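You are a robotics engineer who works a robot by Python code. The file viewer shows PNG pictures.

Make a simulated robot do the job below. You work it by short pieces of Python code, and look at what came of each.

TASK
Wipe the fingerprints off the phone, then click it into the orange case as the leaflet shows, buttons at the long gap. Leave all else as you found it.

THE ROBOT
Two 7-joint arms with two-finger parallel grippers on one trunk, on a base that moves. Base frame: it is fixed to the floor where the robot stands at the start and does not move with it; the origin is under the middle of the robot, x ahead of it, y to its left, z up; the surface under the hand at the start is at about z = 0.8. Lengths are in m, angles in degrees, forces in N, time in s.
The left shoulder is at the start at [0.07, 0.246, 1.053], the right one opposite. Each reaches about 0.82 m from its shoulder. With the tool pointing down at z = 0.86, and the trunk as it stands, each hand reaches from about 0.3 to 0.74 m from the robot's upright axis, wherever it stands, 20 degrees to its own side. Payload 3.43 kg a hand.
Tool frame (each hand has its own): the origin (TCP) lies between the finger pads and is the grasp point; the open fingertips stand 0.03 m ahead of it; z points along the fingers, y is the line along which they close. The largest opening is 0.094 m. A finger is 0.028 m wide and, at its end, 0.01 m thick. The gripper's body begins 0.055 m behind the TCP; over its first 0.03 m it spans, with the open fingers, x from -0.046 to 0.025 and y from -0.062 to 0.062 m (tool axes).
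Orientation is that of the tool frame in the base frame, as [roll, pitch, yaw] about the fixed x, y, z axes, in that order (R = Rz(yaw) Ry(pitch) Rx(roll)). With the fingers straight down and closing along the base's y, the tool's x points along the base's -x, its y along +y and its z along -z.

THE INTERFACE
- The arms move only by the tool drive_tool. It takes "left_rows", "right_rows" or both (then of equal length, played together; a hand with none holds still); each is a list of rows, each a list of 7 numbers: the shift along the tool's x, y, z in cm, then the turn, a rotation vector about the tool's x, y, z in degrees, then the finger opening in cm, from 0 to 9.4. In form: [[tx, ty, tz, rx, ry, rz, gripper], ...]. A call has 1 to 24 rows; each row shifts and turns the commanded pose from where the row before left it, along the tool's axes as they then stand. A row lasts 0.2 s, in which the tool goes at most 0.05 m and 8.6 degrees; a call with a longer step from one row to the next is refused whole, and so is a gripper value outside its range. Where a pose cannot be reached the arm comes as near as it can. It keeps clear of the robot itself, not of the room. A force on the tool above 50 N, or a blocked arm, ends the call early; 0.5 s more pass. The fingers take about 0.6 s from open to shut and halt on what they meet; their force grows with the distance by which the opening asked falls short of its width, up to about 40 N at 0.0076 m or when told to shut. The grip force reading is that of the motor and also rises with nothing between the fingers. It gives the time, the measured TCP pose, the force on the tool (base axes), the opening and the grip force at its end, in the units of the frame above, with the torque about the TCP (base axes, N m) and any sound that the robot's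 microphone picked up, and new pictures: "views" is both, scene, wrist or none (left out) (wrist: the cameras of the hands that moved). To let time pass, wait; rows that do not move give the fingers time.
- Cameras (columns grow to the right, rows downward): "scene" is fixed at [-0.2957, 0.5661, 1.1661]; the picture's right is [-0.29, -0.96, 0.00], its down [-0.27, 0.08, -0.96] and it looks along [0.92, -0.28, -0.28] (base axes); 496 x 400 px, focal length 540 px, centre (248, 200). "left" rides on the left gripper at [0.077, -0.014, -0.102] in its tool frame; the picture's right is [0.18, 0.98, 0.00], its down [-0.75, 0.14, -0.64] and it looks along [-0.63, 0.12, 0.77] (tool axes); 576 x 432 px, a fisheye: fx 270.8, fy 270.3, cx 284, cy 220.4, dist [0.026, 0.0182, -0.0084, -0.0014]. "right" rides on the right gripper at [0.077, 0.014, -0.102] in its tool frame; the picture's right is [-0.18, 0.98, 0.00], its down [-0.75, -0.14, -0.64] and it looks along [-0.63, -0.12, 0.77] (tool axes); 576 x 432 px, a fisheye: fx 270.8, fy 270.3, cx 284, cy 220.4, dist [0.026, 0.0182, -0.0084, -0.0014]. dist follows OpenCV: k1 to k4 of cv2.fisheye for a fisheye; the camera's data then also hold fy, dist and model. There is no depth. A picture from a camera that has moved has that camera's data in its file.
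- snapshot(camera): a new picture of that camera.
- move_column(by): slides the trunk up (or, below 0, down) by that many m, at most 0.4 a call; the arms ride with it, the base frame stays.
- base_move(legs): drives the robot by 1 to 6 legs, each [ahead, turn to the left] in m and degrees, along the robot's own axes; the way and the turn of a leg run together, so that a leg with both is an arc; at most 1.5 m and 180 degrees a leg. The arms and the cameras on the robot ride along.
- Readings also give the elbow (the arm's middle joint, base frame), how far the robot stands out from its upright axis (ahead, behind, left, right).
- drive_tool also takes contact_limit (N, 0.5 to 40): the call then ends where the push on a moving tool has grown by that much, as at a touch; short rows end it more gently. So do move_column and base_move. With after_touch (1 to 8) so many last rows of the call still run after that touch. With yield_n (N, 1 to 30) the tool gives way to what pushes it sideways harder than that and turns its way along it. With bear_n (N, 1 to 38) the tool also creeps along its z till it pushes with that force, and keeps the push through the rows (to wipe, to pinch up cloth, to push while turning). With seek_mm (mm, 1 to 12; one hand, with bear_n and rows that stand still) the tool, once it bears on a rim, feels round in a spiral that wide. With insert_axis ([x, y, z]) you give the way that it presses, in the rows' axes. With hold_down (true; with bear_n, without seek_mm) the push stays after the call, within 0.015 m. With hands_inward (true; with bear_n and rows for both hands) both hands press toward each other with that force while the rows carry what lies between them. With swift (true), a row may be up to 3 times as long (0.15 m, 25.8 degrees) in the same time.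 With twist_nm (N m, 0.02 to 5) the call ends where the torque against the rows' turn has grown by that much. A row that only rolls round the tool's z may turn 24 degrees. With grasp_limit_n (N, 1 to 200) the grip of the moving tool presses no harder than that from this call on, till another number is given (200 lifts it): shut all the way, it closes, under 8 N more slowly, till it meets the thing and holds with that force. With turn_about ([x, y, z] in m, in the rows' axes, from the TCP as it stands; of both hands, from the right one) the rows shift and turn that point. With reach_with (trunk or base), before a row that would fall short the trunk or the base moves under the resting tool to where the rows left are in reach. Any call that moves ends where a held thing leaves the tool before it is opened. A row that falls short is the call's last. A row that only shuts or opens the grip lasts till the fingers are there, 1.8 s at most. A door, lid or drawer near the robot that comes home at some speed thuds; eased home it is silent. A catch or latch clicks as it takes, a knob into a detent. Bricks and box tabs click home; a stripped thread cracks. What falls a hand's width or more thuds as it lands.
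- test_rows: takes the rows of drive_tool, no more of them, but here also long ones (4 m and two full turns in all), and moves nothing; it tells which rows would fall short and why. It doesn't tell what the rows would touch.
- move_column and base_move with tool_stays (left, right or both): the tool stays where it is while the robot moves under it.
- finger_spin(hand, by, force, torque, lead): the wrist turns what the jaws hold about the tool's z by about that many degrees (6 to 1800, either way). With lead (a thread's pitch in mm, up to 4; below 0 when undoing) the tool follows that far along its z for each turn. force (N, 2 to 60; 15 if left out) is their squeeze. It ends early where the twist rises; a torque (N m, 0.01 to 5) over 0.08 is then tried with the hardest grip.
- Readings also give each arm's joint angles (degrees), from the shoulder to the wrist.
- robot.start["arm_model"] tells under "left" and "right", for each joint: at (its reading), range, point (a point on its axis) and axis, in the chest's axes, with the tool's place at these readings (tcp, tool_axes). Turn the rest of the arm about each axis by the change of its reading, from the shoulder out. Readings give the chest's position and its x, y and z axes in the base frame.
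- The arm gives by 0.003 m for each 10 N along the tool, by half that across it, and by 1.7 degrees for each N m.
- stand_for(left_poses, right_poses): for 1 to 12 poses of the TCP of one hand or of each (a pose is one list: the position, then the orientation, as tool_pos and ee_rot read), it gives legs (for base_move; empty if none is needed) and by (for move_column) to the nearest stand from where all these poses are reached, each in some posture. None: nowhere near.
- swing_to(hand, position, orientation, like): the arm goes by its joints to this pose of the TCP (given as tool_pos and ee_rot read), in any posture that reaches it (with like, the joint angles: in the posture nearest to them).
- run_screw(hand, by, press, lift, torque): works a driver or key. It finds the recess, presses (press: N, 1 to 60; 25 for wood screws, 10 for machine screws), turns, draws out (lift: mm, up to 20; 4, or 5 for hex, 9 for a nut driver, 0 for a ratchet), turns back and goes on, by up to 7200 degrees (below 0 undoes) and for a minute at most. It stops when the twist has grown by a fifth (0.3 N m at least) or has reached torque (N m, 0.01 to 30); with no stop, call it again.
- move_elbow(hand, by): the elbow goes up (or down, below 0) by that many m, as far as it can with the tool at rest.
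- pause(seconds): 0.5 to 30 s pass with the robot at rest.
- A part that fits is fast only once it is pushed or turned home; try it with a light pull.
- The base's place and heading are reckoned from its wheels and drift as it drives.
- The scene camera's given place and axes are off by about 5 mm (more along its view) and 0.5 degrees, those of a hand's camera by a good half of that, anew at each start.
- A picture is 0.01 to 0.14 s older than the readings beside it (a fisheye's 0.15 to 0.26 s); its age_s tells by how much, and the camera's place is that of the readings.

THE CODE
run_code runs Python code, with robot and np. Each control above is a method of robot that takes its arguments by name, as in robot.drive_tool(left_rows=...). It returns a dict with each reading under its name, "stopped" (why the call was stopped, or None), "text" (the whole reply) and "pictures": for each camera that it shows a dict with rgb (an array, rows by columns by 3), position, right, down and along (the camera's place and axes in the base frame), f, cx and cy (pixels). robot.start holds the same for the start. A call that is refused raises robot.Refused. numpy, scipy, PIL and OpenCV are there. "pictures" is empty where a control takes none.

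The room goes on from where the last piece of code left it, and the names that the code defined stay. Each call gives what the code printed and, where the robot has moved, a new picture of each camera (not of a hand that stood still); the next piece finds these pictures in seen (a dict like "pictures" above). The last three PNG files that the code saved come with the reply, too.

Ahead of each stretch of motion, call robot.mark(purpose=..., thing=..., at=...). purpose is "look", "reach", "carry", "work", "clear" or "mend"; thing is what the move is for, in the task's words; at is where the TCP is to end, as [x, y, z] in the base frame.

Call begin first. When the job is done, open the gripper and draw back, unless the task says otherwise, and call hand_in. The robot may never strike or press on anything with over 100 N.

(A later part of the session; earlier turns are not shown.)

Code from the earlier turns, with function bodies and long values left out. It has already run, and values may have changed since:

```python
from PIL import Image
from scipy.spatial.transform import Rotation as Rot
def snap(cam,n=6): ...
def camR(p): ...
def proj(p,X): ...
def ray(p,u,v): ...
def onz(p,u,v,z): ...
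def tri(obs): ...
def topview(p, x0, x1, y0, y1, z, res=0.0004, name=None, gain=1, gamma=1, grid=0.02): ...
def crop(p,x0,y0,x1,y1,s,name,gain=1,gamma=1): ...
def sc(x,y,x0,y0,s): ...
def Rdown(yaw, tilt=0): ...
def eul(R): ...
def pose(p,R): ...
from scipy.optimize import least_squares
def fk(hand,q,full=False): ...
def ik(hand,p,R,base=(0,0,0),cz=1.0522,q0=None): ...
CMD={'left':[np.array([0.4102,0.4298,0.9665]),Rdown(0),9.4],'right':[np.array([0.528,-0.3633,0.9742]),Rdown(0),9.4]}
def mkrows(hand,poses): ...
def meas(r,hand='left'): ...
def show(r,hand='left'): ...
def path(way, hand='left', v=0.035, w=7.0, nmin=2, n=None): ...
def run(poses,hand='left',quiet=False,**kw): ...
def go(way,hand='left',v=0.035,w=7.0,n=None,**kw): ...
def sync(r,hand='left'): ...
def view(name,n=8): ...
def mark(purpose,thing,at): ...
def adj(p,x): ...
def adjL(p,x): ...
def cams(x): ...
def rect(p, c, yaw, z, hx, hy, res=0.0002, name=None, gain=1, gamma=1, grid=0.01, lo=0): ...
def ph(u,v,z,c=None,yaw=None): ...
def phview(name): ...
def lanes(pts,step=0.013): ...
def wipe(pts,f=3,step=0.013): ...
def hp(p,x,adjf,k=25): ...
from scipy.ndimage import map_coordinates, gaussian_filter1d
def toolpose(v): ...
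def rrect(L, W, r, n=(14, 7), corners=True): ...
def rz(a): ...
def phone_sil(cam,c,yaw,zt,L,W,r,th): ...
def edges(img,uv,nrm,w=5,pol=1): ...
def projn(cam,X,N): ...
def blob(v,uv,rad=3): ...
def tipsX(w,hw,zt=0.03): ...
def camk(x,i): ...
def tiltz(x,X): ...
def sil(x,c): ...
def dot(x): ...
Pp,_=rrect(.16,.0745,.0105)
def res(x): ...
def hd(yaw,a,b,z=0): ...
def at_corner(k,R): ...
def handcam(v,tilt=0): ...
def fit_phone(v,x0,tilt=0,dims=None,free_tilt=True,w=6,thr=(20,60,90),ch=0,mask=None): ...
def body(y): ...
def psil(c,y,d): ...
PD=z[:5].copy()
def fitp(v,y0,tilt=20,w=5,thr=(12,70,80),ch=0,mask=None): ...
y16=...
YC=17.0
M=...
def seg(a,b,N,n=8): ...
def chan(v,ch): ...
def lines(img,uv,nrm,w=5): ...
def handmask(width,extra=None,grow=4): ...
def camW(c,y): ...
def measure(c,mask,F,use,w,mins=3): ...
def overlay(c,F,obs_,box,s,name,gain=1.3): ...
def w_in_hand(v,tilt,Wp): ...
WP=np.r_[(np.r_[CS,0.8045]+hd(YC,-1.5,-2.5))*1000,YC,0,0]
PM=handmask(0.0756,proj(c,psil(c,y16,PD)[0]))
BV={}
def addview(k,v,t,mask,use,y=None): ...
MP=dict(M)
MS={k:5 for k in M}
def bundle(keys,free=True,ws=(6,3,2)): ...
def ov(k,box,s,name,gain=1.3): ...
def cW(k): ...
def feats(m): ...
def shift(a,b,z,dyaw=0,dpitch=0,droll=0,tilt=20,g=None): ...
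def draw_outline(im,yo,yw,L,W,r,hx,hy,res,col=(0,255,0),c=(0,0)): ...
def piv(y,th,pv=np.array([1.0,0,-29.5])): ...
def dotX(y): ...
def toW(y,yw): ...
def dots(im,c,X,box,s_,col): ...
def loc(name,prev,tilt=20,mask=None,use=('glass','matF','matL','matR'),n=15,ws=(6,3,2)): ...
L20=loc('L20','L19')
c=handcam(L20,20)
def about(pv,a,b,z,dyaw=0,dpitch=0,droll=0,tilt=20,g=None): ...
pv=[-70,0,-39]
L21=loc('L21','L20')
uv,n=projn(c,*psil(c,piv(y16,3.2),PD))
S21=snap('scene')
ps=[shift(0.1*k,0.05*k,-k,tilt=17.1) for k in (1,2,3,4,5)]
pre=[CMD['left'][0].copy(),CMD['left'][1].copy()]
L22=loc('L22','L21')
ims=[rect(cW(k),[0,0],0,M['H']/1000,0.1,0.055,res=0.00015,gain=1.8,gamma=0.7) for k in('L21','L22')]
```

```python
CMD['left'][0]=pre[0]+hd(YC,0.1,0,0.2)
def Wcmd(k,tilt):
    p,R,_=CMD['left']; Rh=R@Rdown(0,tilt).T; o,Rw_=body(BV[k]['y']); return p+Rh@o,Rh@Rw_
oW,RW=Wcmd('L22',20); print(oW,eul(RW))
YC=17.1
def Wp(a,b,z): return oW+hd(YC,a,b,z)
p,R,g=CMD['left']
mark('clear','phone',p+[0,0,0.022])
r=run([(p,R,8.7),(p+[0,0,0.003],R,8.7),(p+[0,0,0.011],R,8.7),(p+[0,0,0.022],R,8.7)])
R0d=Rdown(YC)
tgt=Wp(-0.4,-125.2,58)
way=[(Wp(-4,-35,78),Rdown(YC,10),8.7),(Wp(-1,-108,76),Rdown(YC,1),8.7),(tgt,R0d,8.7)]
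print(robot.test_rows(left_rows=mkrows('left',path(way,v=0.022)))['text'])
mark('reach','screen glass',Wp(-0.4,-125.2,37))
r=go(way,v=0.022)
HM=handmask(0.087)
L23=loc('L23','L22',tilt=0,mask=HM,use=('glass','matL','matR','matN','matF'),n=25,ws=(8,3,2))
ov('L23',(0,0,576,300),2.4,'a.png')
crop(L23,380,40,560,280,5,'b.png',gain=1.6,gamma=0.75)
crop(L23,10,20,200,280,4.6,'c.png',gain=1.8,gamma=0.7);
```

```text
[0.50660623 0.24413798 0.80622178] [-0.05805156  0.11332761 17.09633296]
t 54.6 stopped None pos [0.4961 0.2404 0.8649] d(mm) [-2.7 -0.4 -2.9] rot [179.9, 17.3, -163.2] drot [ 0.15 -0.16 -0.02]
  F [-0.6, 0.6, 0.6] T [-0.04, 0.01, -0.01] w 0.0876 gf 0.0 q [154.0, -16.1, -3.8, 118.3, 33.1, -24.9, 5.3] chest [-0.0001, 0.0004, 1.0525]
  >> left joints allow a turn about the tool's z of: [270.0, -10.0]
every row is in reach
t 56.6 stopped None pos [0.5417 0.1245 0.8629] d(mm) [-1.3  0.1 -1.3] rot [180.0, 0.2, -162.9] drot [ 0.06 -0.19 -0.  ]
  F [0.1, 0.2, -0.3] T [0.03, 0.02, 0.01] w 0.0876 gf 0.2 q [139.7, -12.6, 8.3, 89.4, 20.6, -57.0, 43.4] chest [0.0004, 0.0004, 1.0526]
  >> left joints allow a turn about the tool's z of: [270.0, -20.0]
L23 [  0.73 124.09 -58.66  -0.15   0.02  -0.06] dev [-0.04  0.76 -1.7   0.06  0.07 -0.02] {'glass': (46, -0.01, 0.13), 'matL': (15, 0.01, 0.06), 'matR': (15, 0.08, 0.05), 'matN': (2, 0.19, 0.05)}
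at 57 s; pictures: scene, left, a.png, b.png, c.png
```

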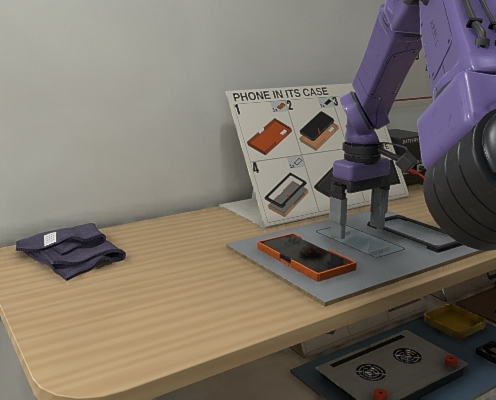

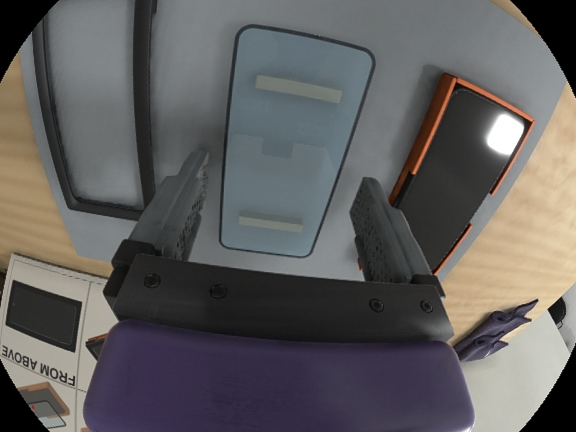

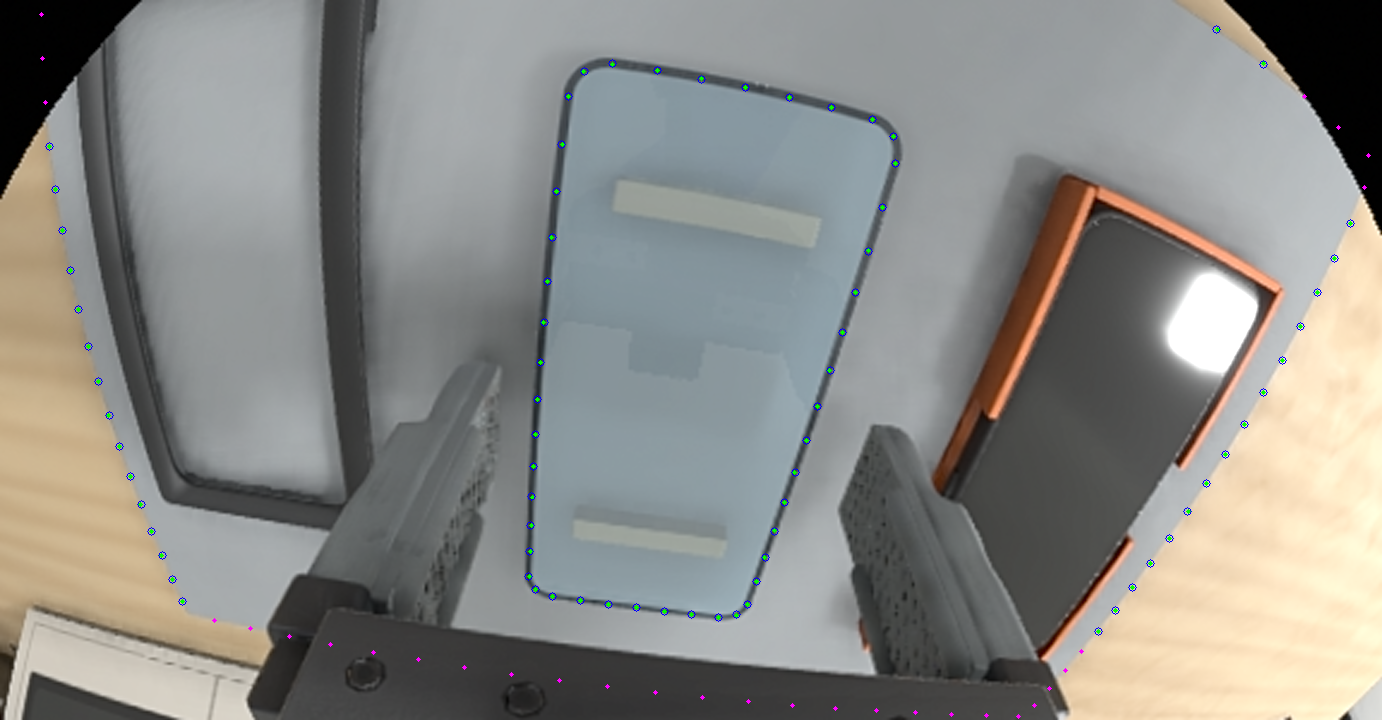

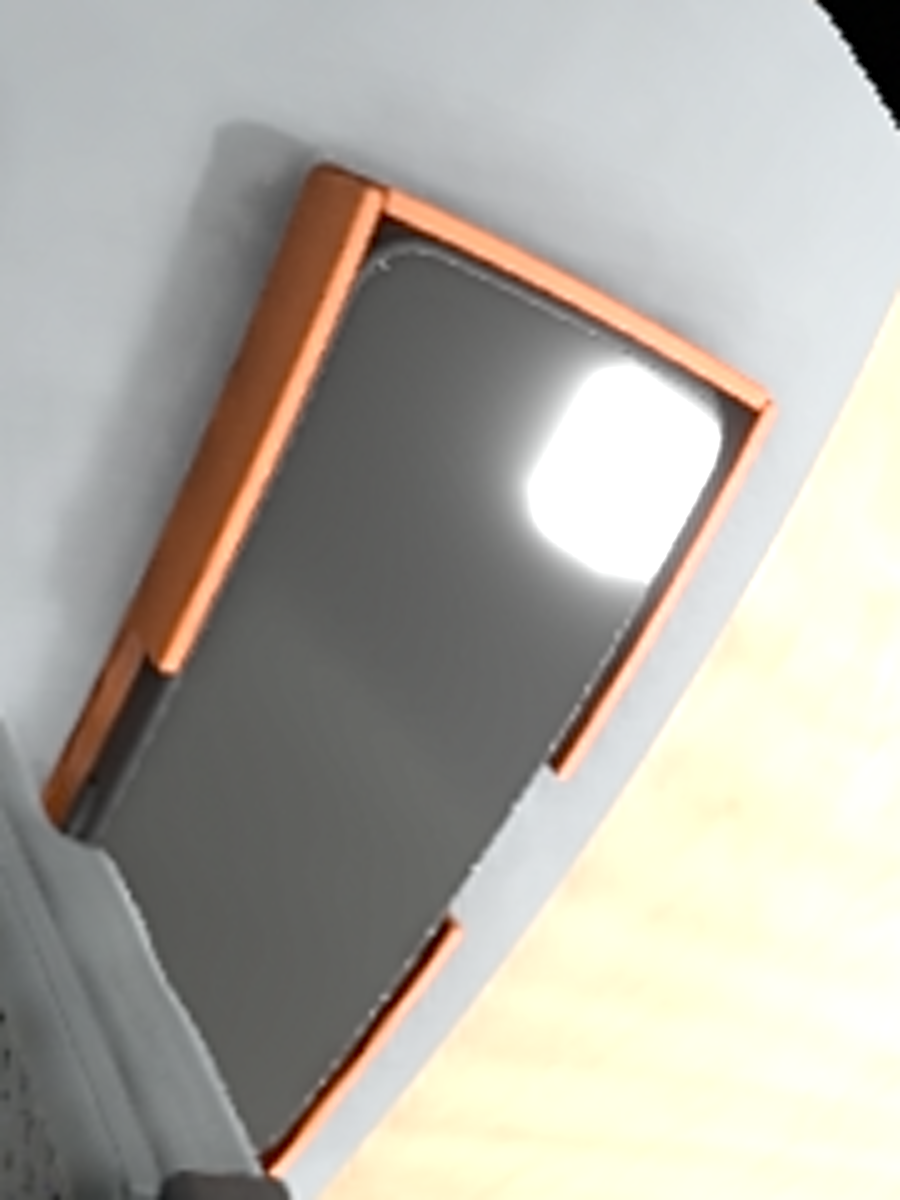

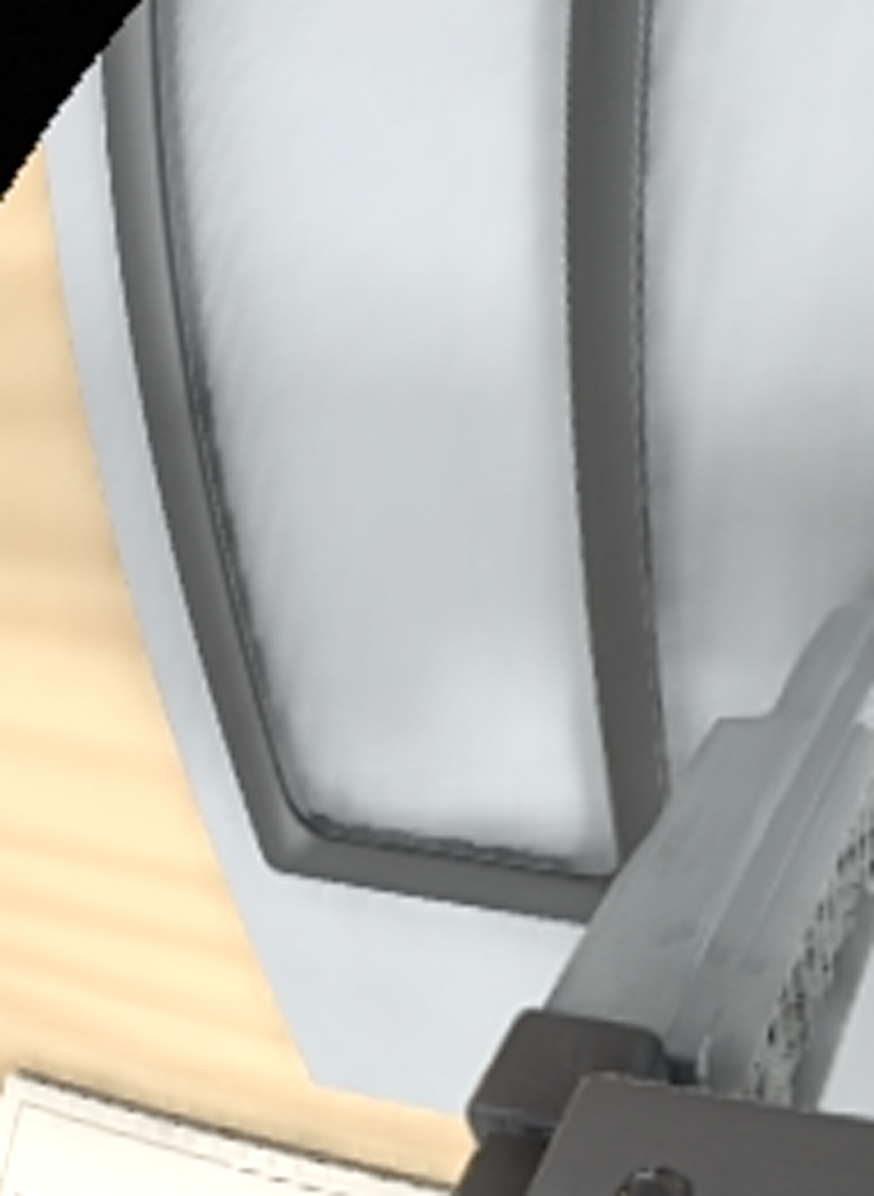

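```python
a=rect(cW('L23'),[0,-0.125],0,0.0092,0.092,0.05,res=0.00015,gain=1.4)
b=rect(cW('L23'),[0,0],0,M['H']/1000,0.092,0.055,res=0.00015,gain=1.5,gamma=0.8)
Image.fromarray(np.hstack([a,b])).save('a.png')
crop(L23,225,15,385,115,9,'b.png',gain=1.4)
crop(L22,20,20,160,130,9,'c.png',gain=1.6);
print((body(BV['L23']['y'])[0]*1000+body(BV['L23']['y'])[1]@[M['gx'],M['gy'],M['zg']]).round(2))
```

```text
[  0.03  -1.17 -49.31]
at 57 s; pictures: a.png, b.png, c.png
```

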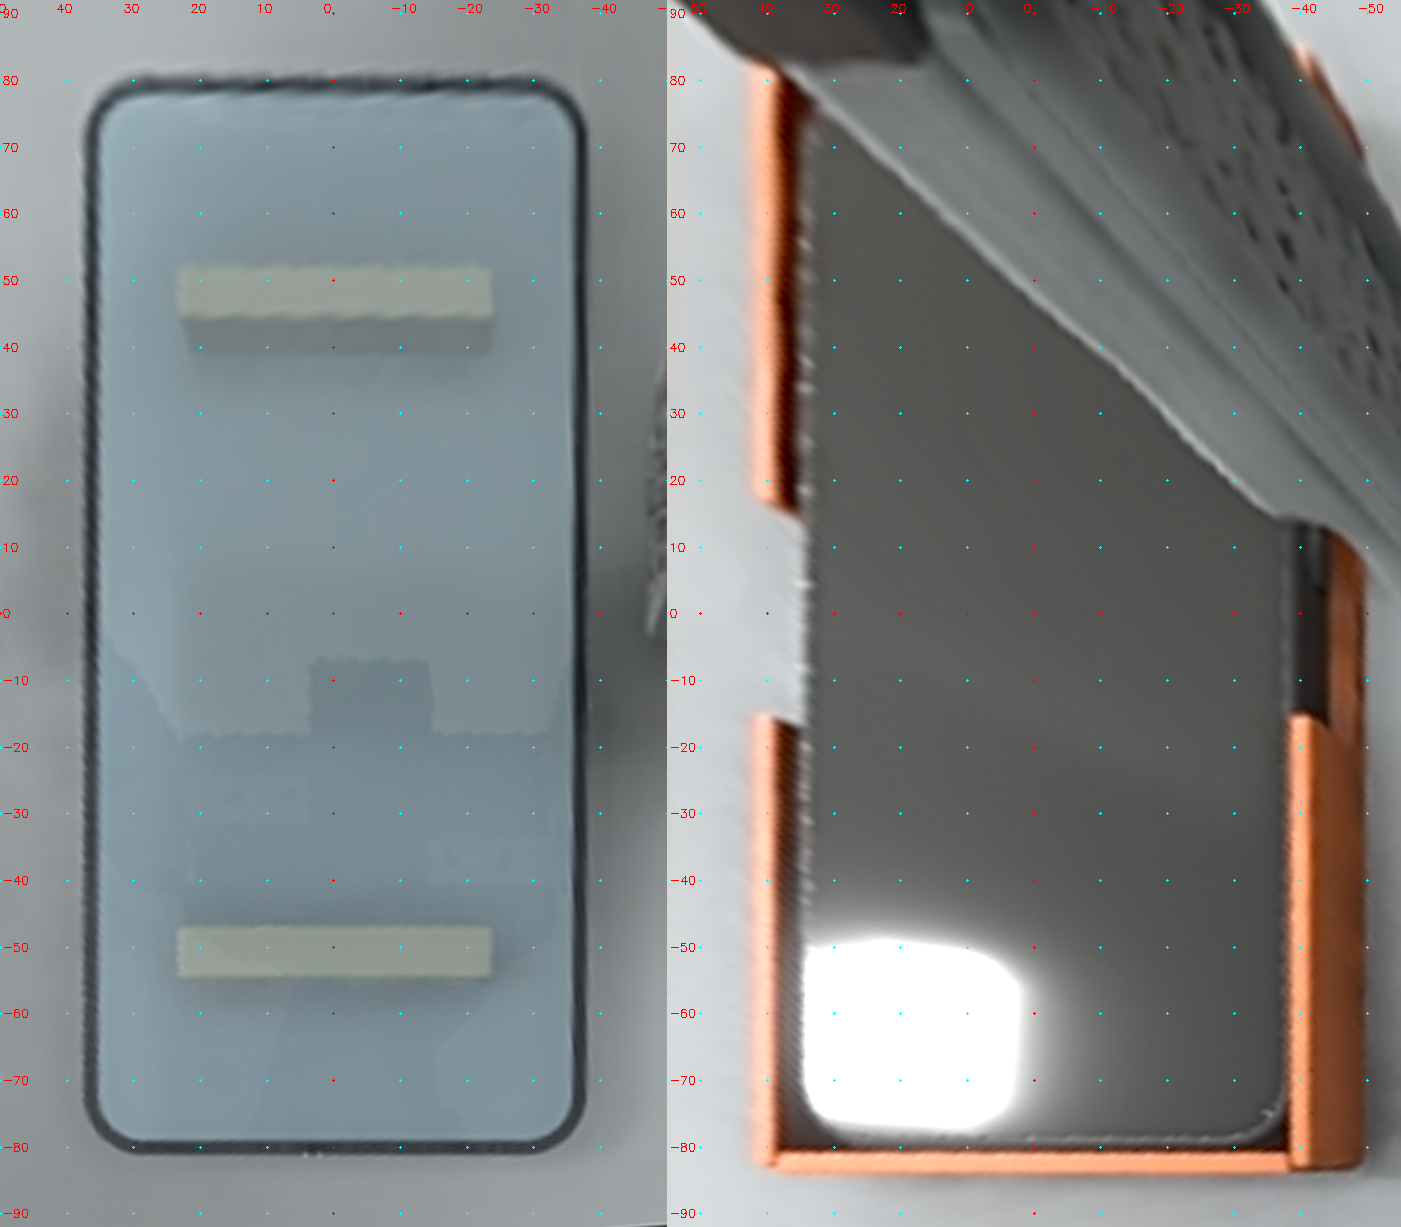

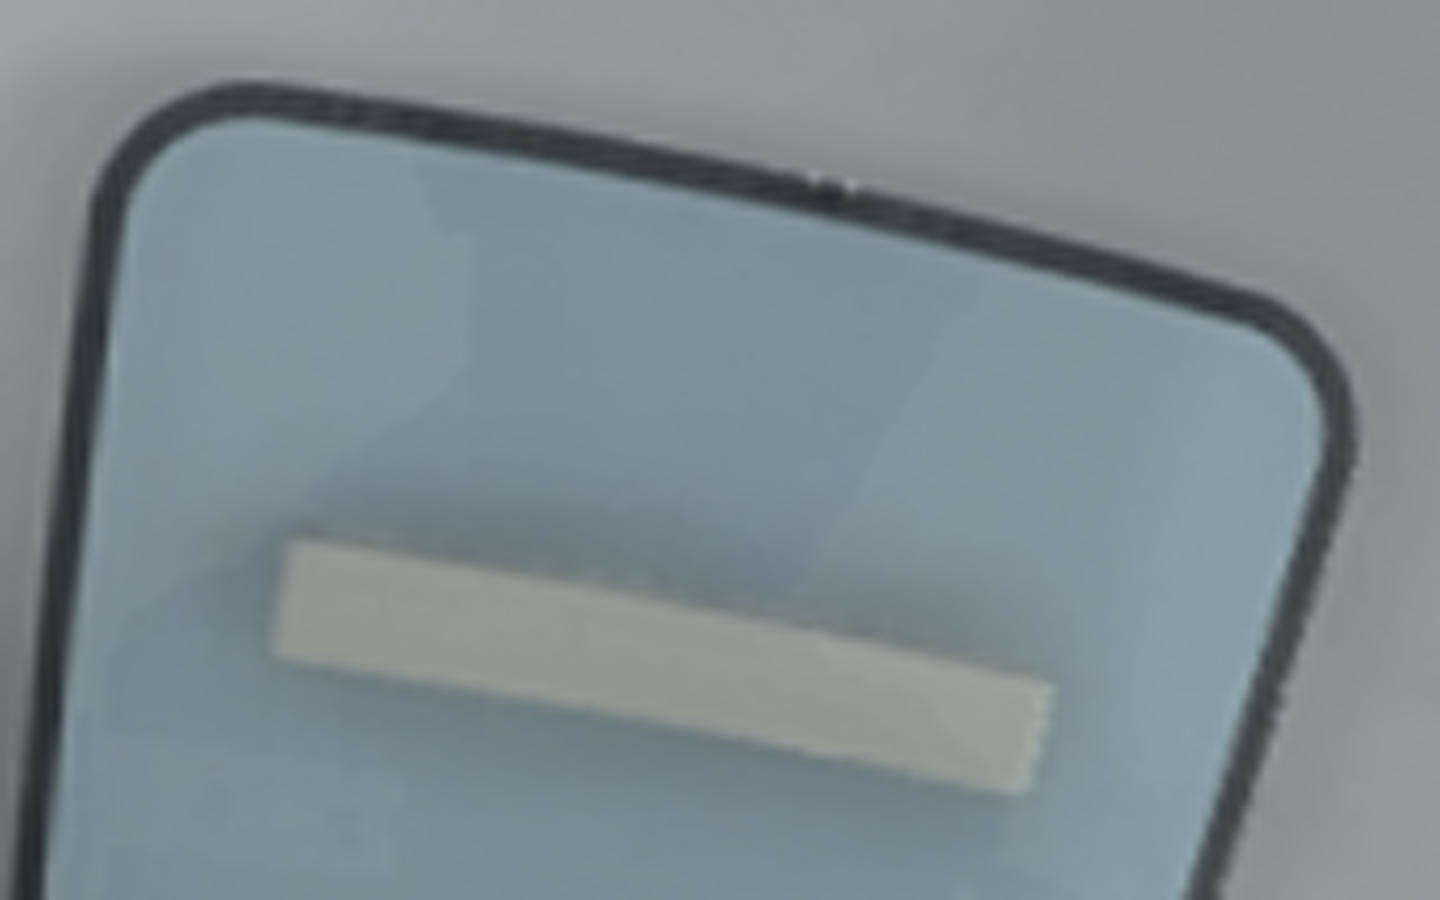

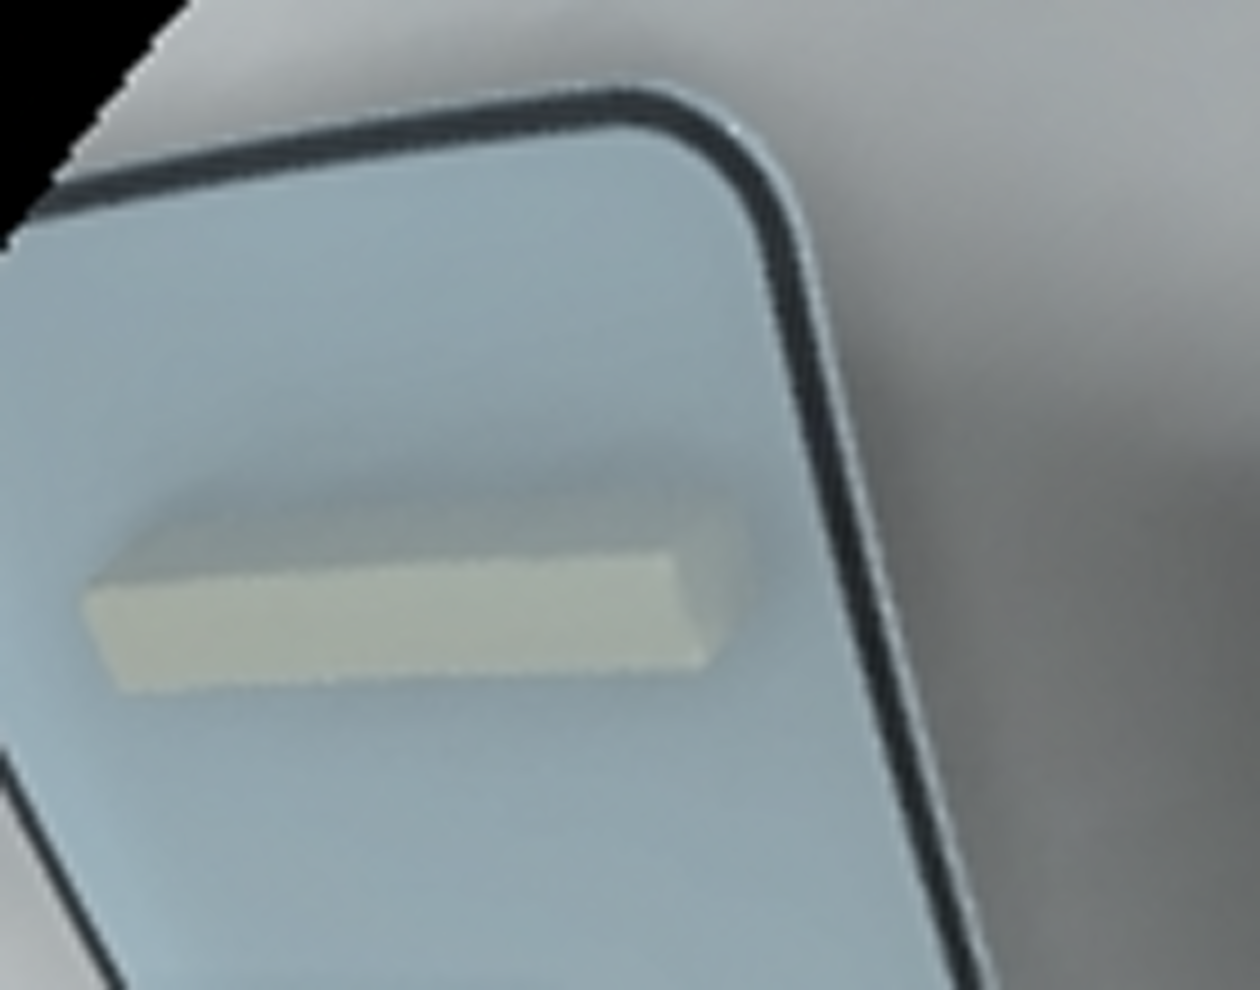

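```python
w_=shift(0,-1.15,-21.8,-0.2,tilt=0,g=8.2)
mark('reach','screen glass',w_[0])
r=go([w_],v=0.009)
L24=loc('L24','L23',tilt=0,mask=handmask(0.082),use=('glass','matL','matR','matN','matF'),n=15)
def glass_in_hand(k): o,R=body(BV[k]['y']); return np.r_[o*1000+R@[M['gx'],M['gy'],M['zg']],BV[k]['y'][3]+M['gyaw'],BV[k]['y'][4:]]
print(glass_in_hand('L24').round(2), (toolpose(L24)[0]-toolpose(L23)[0])*1000)
crop(L24,170,0,420,280,4,'a.png',gain=1.4);
S24=snap('scene',10); crop(S24,300,195,420,270,10,'b.png',gain=1.4);
```

```text
t 57.8 stopped None pos [0.543  0.1225 0.8408] d(mm) [-0.4 -0.8 -1.6] rot [180.0, 0.2, -162.9] drot [ 0.06 -0.19  0.2 ]
  F [-0.2, 0.4, 0.1] T [0.01, 0.02, 0.0] w 0.083 gf 0.0 q [136.8, -12.2, 8.8, 88.9, 18.0, -54.3, 43.8] chest [0.0002, 0.0003, 1.0518]
  >> left joints allow a turn about the tool's z of: [270.0, -20.0]
L24 [  0.14 126.79 -37.11  -0.1   -0.     0.08] dev [ 0.08  1.78 -1.25  0.06  0.09  0.17] {'glass': (32, -0.01, 0.31), 'matL': (13, -0.01, 0.09), 'matR': (14, 0.0, 0.06), 'matF': (1, 0.43, 0.0)}
[ -0.45   1.5  -28.06  -0.18  -0.     0.08] [  1.07065805  -1.4411667  -21.23084746]
at 58 s; pictures: scene, left, a.png, b.png
```

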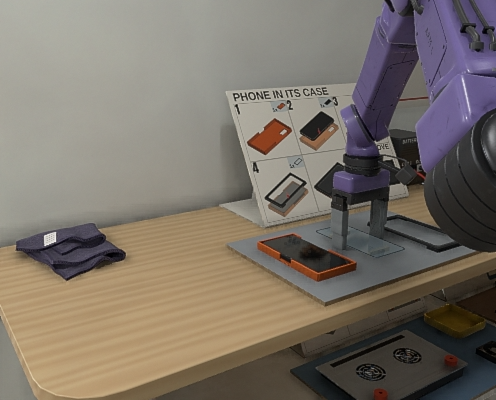

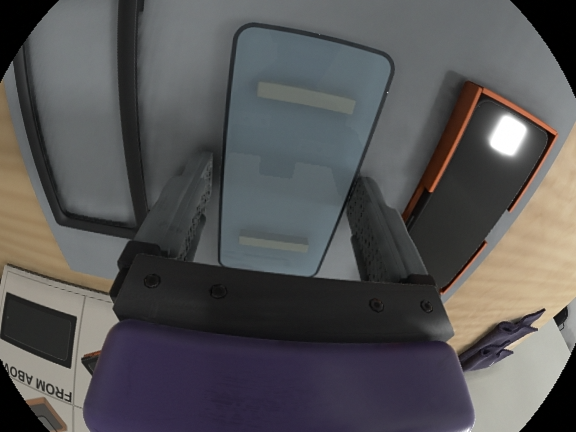

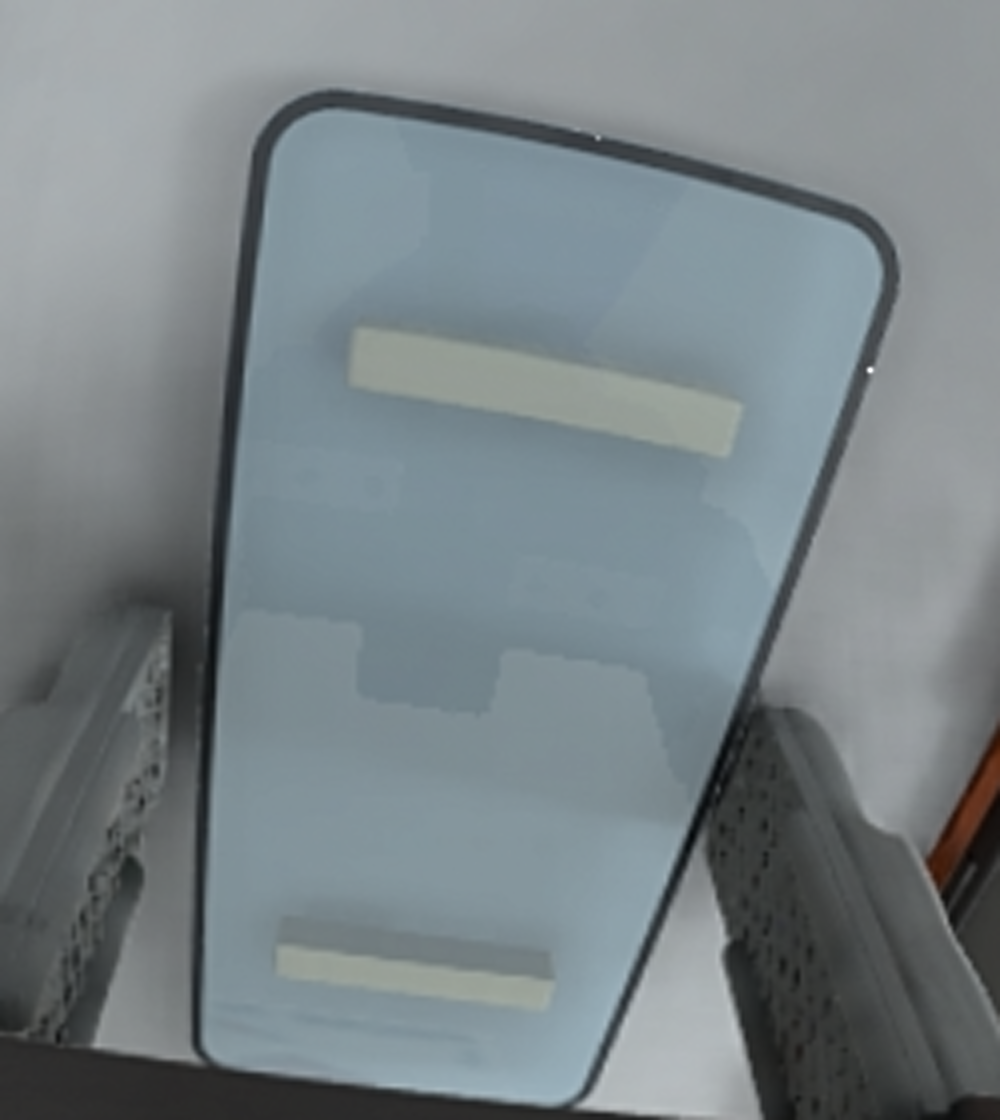

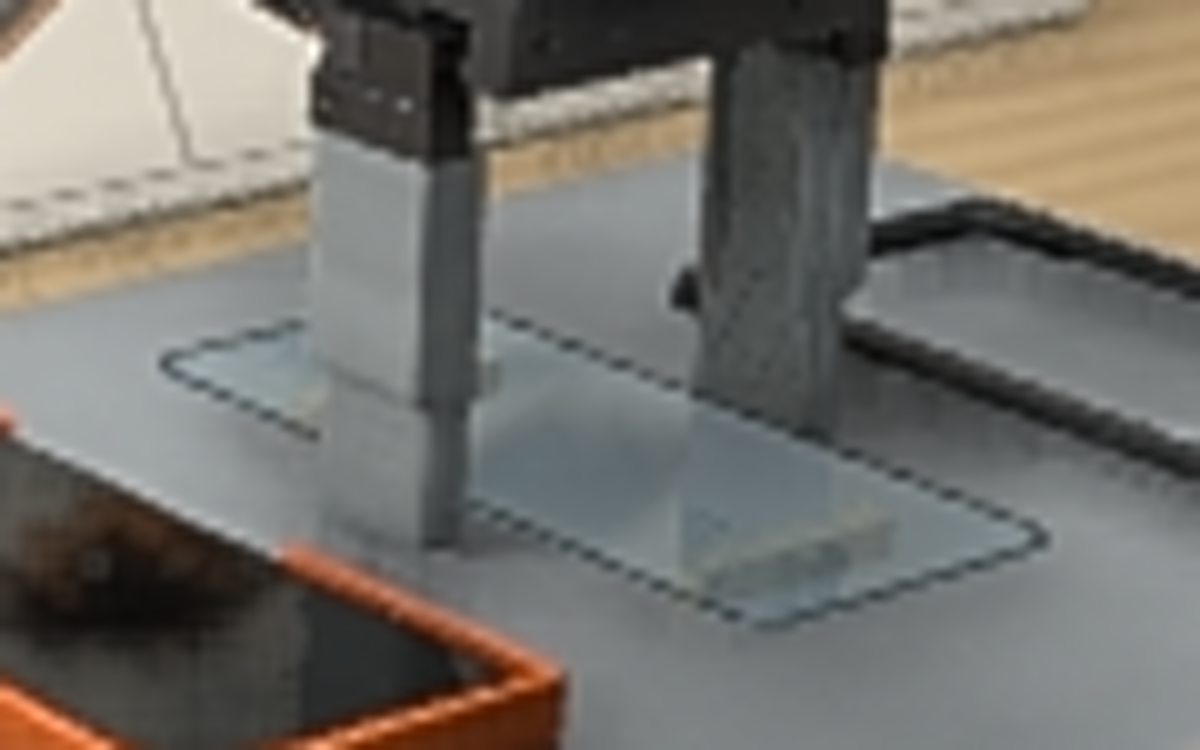

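```python
def lines(img,uv,nrm,w=5):
    t=np.arange(-w-4,w+4.01,0.1); out=[]
    for p,n in zip(uv,nrm):
        q=p+t[:,None]*n; tn=np.array([-n[1],n[0]])
        if q.min()<2 or q[:,0].max()>img.shape[1]-3 or q[:,1].max()>img.shape[0]-3: out.append((0,0,0,0)); continue
        pr=np.mean([map_coordinates(img,(q+k*tn)[:,::-1].T,order=1) for k in(-1.5,-0.75,0,0.75,1.5)],0)
        d=np.gradient(gaussian_filter1d(pr,17,order=1))*300; i=np.argmax(d[40:-40])+40
        g=gaussian_filter1d(pr,5,order=1); a=i-35+np.argmin(g[i-35:i]); b=i+np.argmax(g[i:i+35])
        out.append(((t[a]+t[b])/2,d[i],pr[i],t[b]-t[a]))
    return np.array(out)
def fitg(v,y0,mask,w=5,sel=None):
    c=handcam(v,0); y=np.array(y0,float); yp=y.copy(); P,N=rrect(M['Lg'],M['Wg'],M['rg'])
    def S(y): o,R=body(y); return np.c_[P,np.zeros(len(P))]/1000@R.T+o,np.c_[N,np.zeros(len(N))]@R.T
    for it in range(2):
        uv,n=projn(c,*S(y)); e=lines(chan(v,'Y'),uv,n,w if it==0 else 2); i=np.clip(np.round(uv).astype(int),0,[575,431])
        ok=(e[:,1]>5)&(mask[i[:,1],i[:,0]]==0); q=uv+e[:,:1]*n
        if sel is not None: ok&=sel
        s=least_squares(lambda y:np.r_[((proj(c,S(y)[0])-q)*n).sum(1)[ok]/0.2,(y[4:]-yp[4:])/2],y,loss='soft_l1',x_scale='jac'); y=s.x
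    print('glass in hand',y.round(2),'n',ok.sum(),'rms',(s.fun[:-2].std()*0.2).round(2)); return y
g23=fitg(L23,glass_in_hand('L23'),HM); g24=fitg(L24,glass_in_hand('L24'),handmask(0.083))
w_=shift(0,1.0,-0.5,tilt=0,g=8.2)
mark('reach','screen glass',w_[0])
r=run([w_,(w_[0],w_[1],6.0)],grasp_limit_n=7)
L25=view('L25',15); GM=handmask(0.0755); g25=fitg(L25,g24,GM)
a=crop(L25,190,135,250,215,10,None,gain=1.6,gamma=0.7); b=crop(L25,320,155,380,235,10,None,gain=1.6,gamma=0.7)
Image.fromarray(np.hstack([a,b])).save('a.png')
```

```text
glass in hand [ -0.11  -1.2  -49.11  -0.26  -0.03  -0.06] n 46 rms 0.06
glass in hand [ -0.93   1.51 -27.61  -0.17  -0.12  -0.43] n 33 rms 0.1
t 58.6 stopped None pos [0.5432 0.124  0.8396] d(mm) [ 0.1 -0.2 -2.3] rot [-179.9, 0.2, -163.2] drot [-0.04 -0.22 -0.1 ]
  F [0.0, -0.7, -0.5] T [0.01, -0.02, 0.0] w 0.0755 gf 6.9 q [136.7, -12.1, 8.8, 88.7, 17.9, -54.3, 43.4] chest [0.0001, 0.0004, 1.0518]
  >> left joints allow a turn about the tool's z of: [270.0, -30.0]
glass in hand [ -1.38   0.21 -25.44  -0.45  -0.09  -0.62] n 27 rms 0.06
at 59 s; pictures: scene, left, a.png
```

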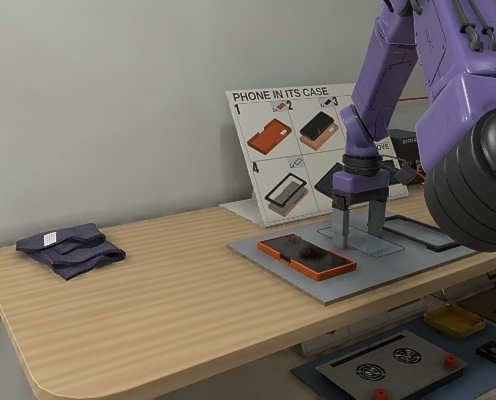

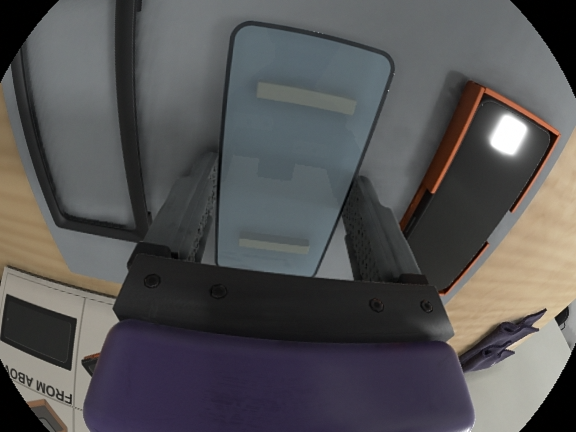

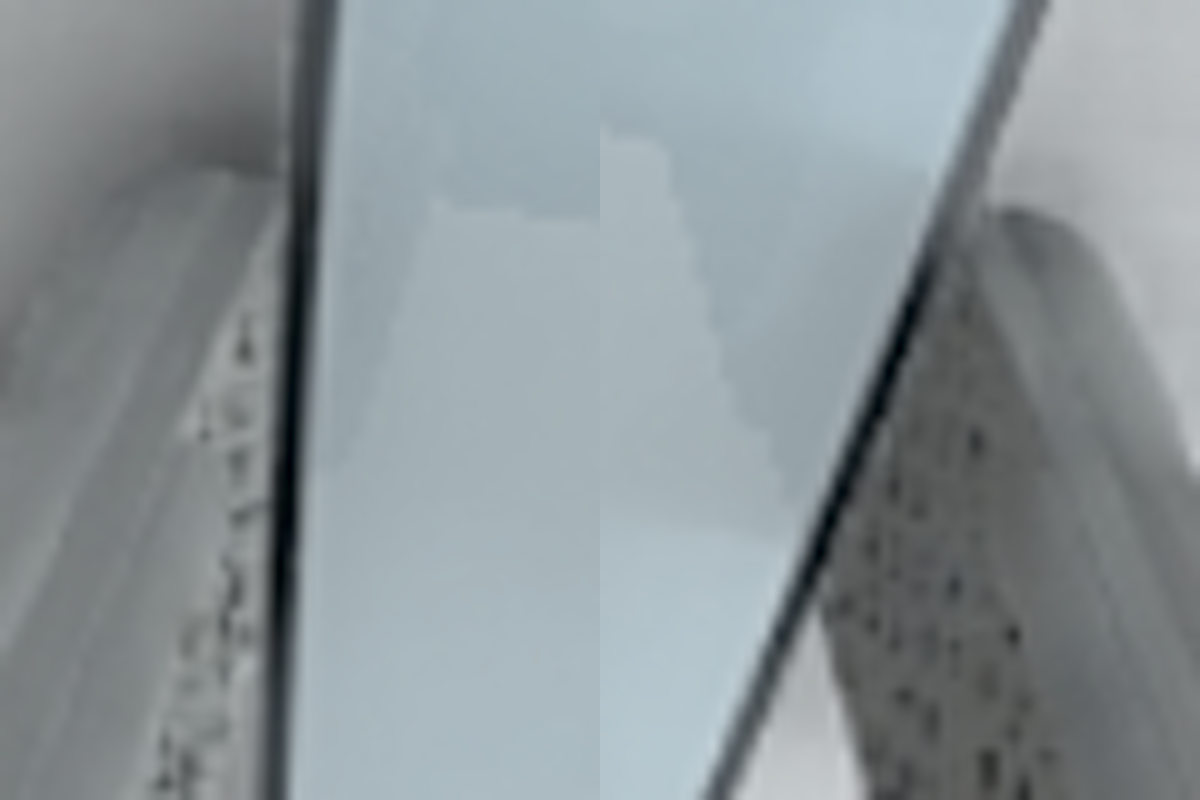

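```python
way=[shift(0,1,14,tilt=0),shift(0.5,35,30,0.1,tilt=0),shift(1.2,105,28,0.3,tilt=0),shift(1.5,125,13,0.3,tilt=0)]
print(robot.test_rows(left_rows=mkrows('left',path(way,v=0.016)))['text'])
mark('carry','screen glass',shift(1.5,125,5,tilt=0)[0])
r=go(way,v=0.016)
L26=view('L26',20); g26=fitg(L26,g25,GM,w=2)
crop(L26,170,0,420,280,4.5,'a.png',gain=1.5,gamma=0.8);
```

```text
every row is in reach
t 61.3 stopped None pos [0.5062 0.2445 0.8533] d(mm) [-2.   0.2 -1.6] rot [179.9, -0.3, -162.7] drot [0.01 0.32 0.1 ]
  F [0.0, 0.3, 0.5] T [-0.01, 0.03, 0.02] w 0.0755 gf 7.4 q [144.7, 0.2, 0.6, 102.7, 12.1, -49.1, 31.0] chest [-0.0, 0.0004, 1.0518]
  >> left joints allow a turn about the tool's z of: [260.0, -90.0]
glass in hand [ -1.32   0.01 -25.91  -0.47   0.13   0.59] n 28 rms 0.39
at 61 s; pictures: scene, left, a.png
```

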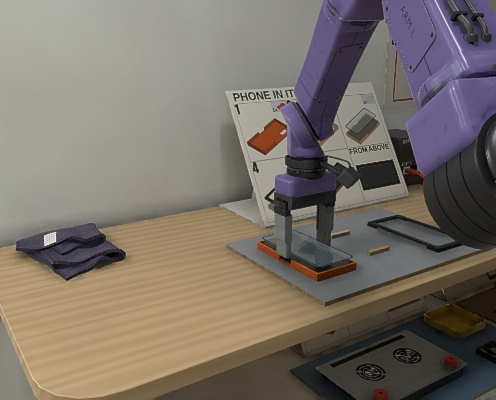

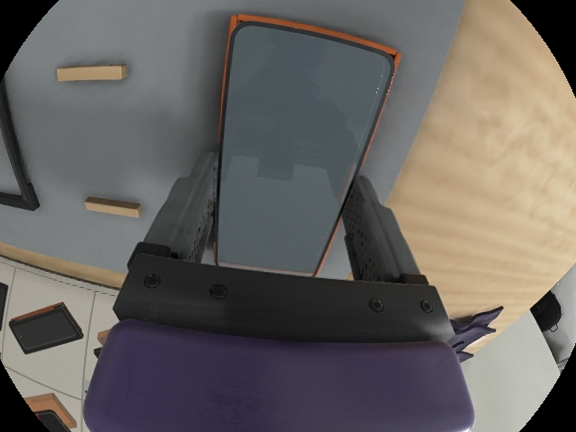

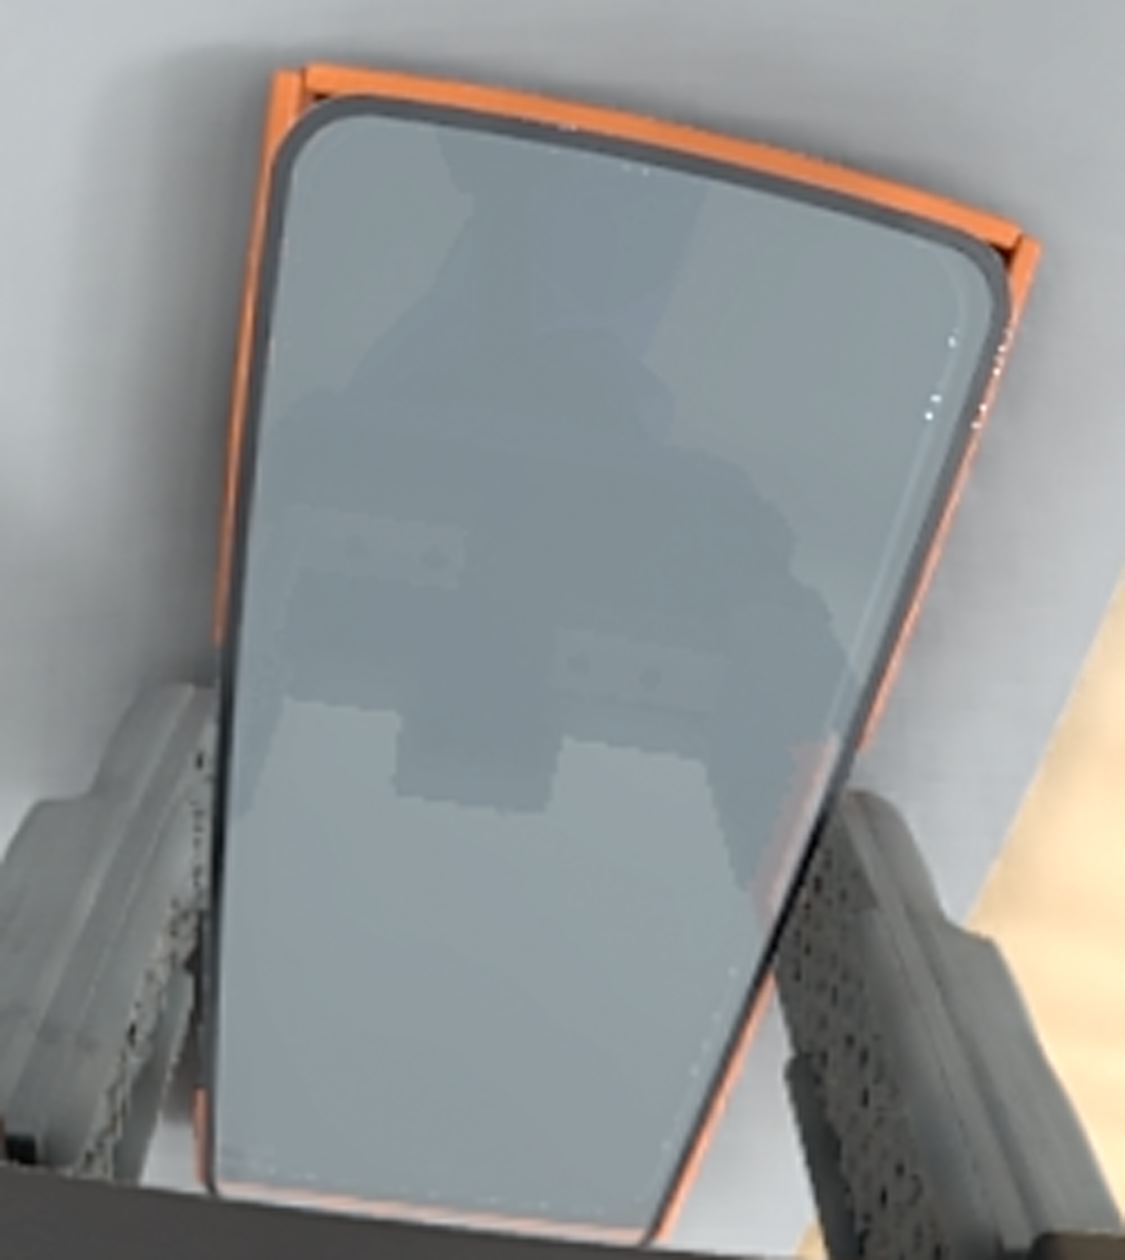

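```python
M.update(bx0=-50.5,bx1=50,by=-125.2,bl=47,bw=8,bz=7.2); MP.update({k:M[k] for k in('bx0','bx1','by','bl','bw','bz')}); MS.update({k:3 for k in('bx0','bx1','by','bl','bw','bz')})
_feats2=feats
def feats(m):
    F=_feats2(m); X=[];N=[]
    for bx in(m['bx0'],m['bx1']):
        for s in(1,-1):
            a,b=seg([bx+s*m['bw']/2,m['by']-19,m['bz']],[bx+s*m['bw']/2,m['by']+19,m['bz']],[s,0,0],5); X.append(a);N.append(b)
            a,b=seg([bx,m['by']+s*m['bl']/2,m['bz']],[bx,m['by']+s*m['bl']/2,m['bz']],[0,s,0],2); X.append(a);N.append(b)
    F['blocks']=(np.vstack(X),np.vstack(N),'Y',-1)
    return F
for k in('L16','L17','L18','L23','L24'): BV[k]['use']=[u for u in BV[k]['use'] if u!='rightTopO']+['blocks']
bundle(['L0','L16','L17','S','L18','L23','L24'],ws=(3,2))
addview('L26',L26,0,GM,['blocks','matL','matF'],y=w_in_hand(L26,0,WP)+BV['L24']['y']-BV['L24']['y0']); bundle(['L26'],free=False,ws=(3,3,2))
g25=fitg(L25,g25,GM)
print('glass in W',toW(g25,BV['L26']['y']).round(2))
ov('L26',(0,0,576,300),2.4,'a.png')
im=rect(cW('L26'),[0,0],0,M['H']/1000,0.095,0.055,res=0.00015,gain=1.5,gamma=0.8); draw_outline(im,g25,BV['L26']['y'],161.3,75.3,9.2,0.095,0.055,0.00015); Image.fromarray(im).save('b.png')
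```

```text
{'Lo': 169.16, 'Wo': 82.96, 't': 2.73, 'H': 13.07, 'Lb': 169.25, 'Wb': 83.05, 'hf': 2.54, 'g0': -17.0, 'g1': 16.0, 'g2': 61.0, 'gx': -0.71, 'gy': -124.89, 'gyaw': -0.09, 'Lg': 158.88, 'Wg': 73.13, 'rg': 8.15, 'zg': 9.23, 'mx0': -140.16, 'mx1': 138.7, 'my0': 74.52, 'my1': -323.34, 'myaw': -0.13, 'bx0': -50.48, 'bx1': 49.27, 'by': -124.55, 'bl': 47.45, 'bw': 7.57, 'bz': 7.71}
L0 [  95.6  -185.4  -161.89   17.1     0.11   -0.02] dev [-1.06  2.69  0.26  0.11  0.13 -0.02] {'rightTopI': (8, -0.01, 0.06), 'rightFloorI': (8, 0.0, 0.03), 'leftBot': (7, 0.0, 0.23), 'leftTopO': (8, -0.15, 0.15), 'leftTopI': (8, -0.09, 0.11), 'nearTopI': (8, 0.0, 0.09), 'nearTopO': (8, 0.01, 0.07), 'glass': (42, 0.0, 0.06), 'matF': (8, -0.01, 0.06), 'matN': (12, 0.0, 0.05), 'matR': (8, -0.09, 0.07)}
L16 [ 35.44 -99.63 -86.98  25.49  -0.05  -0.08] dev [ 0.13 -0.19  1.36  0.3  -0.04 -0.15] {'rightTopI': (8, -0.12, 0.19), 'rightFloorI': (8, 0.0, 0.06), 'leftBot': (7, 0.01, 0.11), 'leftTopO': (8, 0.14, 0.17), 'leftTopI': (8, 0.01, 0.15), 'nearTopI': (8, 0.02, 0.03), 'nearTopO': (8, -0.01, 0.11), 'glass': (44, -0.0, 0.06), 'matF': (6, 0.02, 0.05), 'matR': (11, -0.1, 0.09), 'blocks': (23, 0.01, 0.08)}
L17 [ 21.7    2.58 -65.61   0.7    0.24  -0.24] dev [ 2.81  1.59  1.01  0.22  0.3  -0.14] {'glass': (38, 0.0, 0.05), 'matF': (8, -0.0, 0.02), 'matL': (13, 0.0, 0.06), 'matR': (5, -0.01, 0.04), 'blocks': (28, -0.05, 0.12)}
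S [504.53 246.64 807.24  17.02   0.34   0.14] dev [-1.27  3.97  2.74  0.02  0.34  0.14] {'leftBot': (14, -0.01, 0.11), 'farTopI': (12, 0.08, 0.06), 'rightTopI': (8, 0.18, 0.08), 'leftTopO': (8, 0.05, 0.2), 'nearTopO': (8, -0.01, 0.07), 'glass': (44, -0.01, 0.27), 'matF': (20, -0.09, 0.08)}
L18 [ 10.1   -0.12 -51.47   0.14  -0.02  -0.03] dev [ 1.91  1.15 -0.03  0.08  0.07  0.04] {'glass': (36, 0.01, 0.05), 'matF': (11, 0.0, 0.06), 'matL': (12, 0.01, 0.04), 'matR': (3, 0.01, 0.0), 'nearTopI': (8, -0.03, 0.11), 'nearTopO': (8, -0.02, 0.04), 'blocks': (28, -0.08, 0.12)}
L23 [  0.82 123.67 -58.45  -0.16   0.03  -0.12] dev [ 0.04  0.33 -1.49  0.05  0.08 -0.09] {'glass': (46, -0.0, 0.06), 'matL': (15, -0.02, 0.06), 'matR': (15, -0.0, 0.05), 'matN': (2, 0.06, 0.05), 'blocks': (28, 0.03, 0.1)}
L24 [ -0.23 126.32 -36.89  -0.07  -0.11   0.02] dev [-0.29  1.31 -1.03  0.09 -0.02  0.12] {'glass': (33, -0.02, 0.1), 'matL': (13, -0.01, 0.07), 'matR': (13, 0.0, 0.03), 'matF': (1, 0.12, 0.0), 'blocks': (28, 0.05, 0.11)}
L26 [ -0.65   1.48 -48.7   -0.23   0.24  -0.1 ] dev [-0.56  1.27 -1.27 -0.01 -0.05 -0.01] {'blocks': (24, -0.1, 0.11), 'matL': (10, -0.04, 0.09), 'matF': (7, -0.03, 0.05)}
glass in hand [ -1.55   0.21 -25.34  -0.45  -0.08  -0.65] n 27 rms 0.05
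glass in W [-0.8  -1.31 23.37 -0.21 -0.31 -0.55]
at 61 s; pictures: a.png, b.png
```

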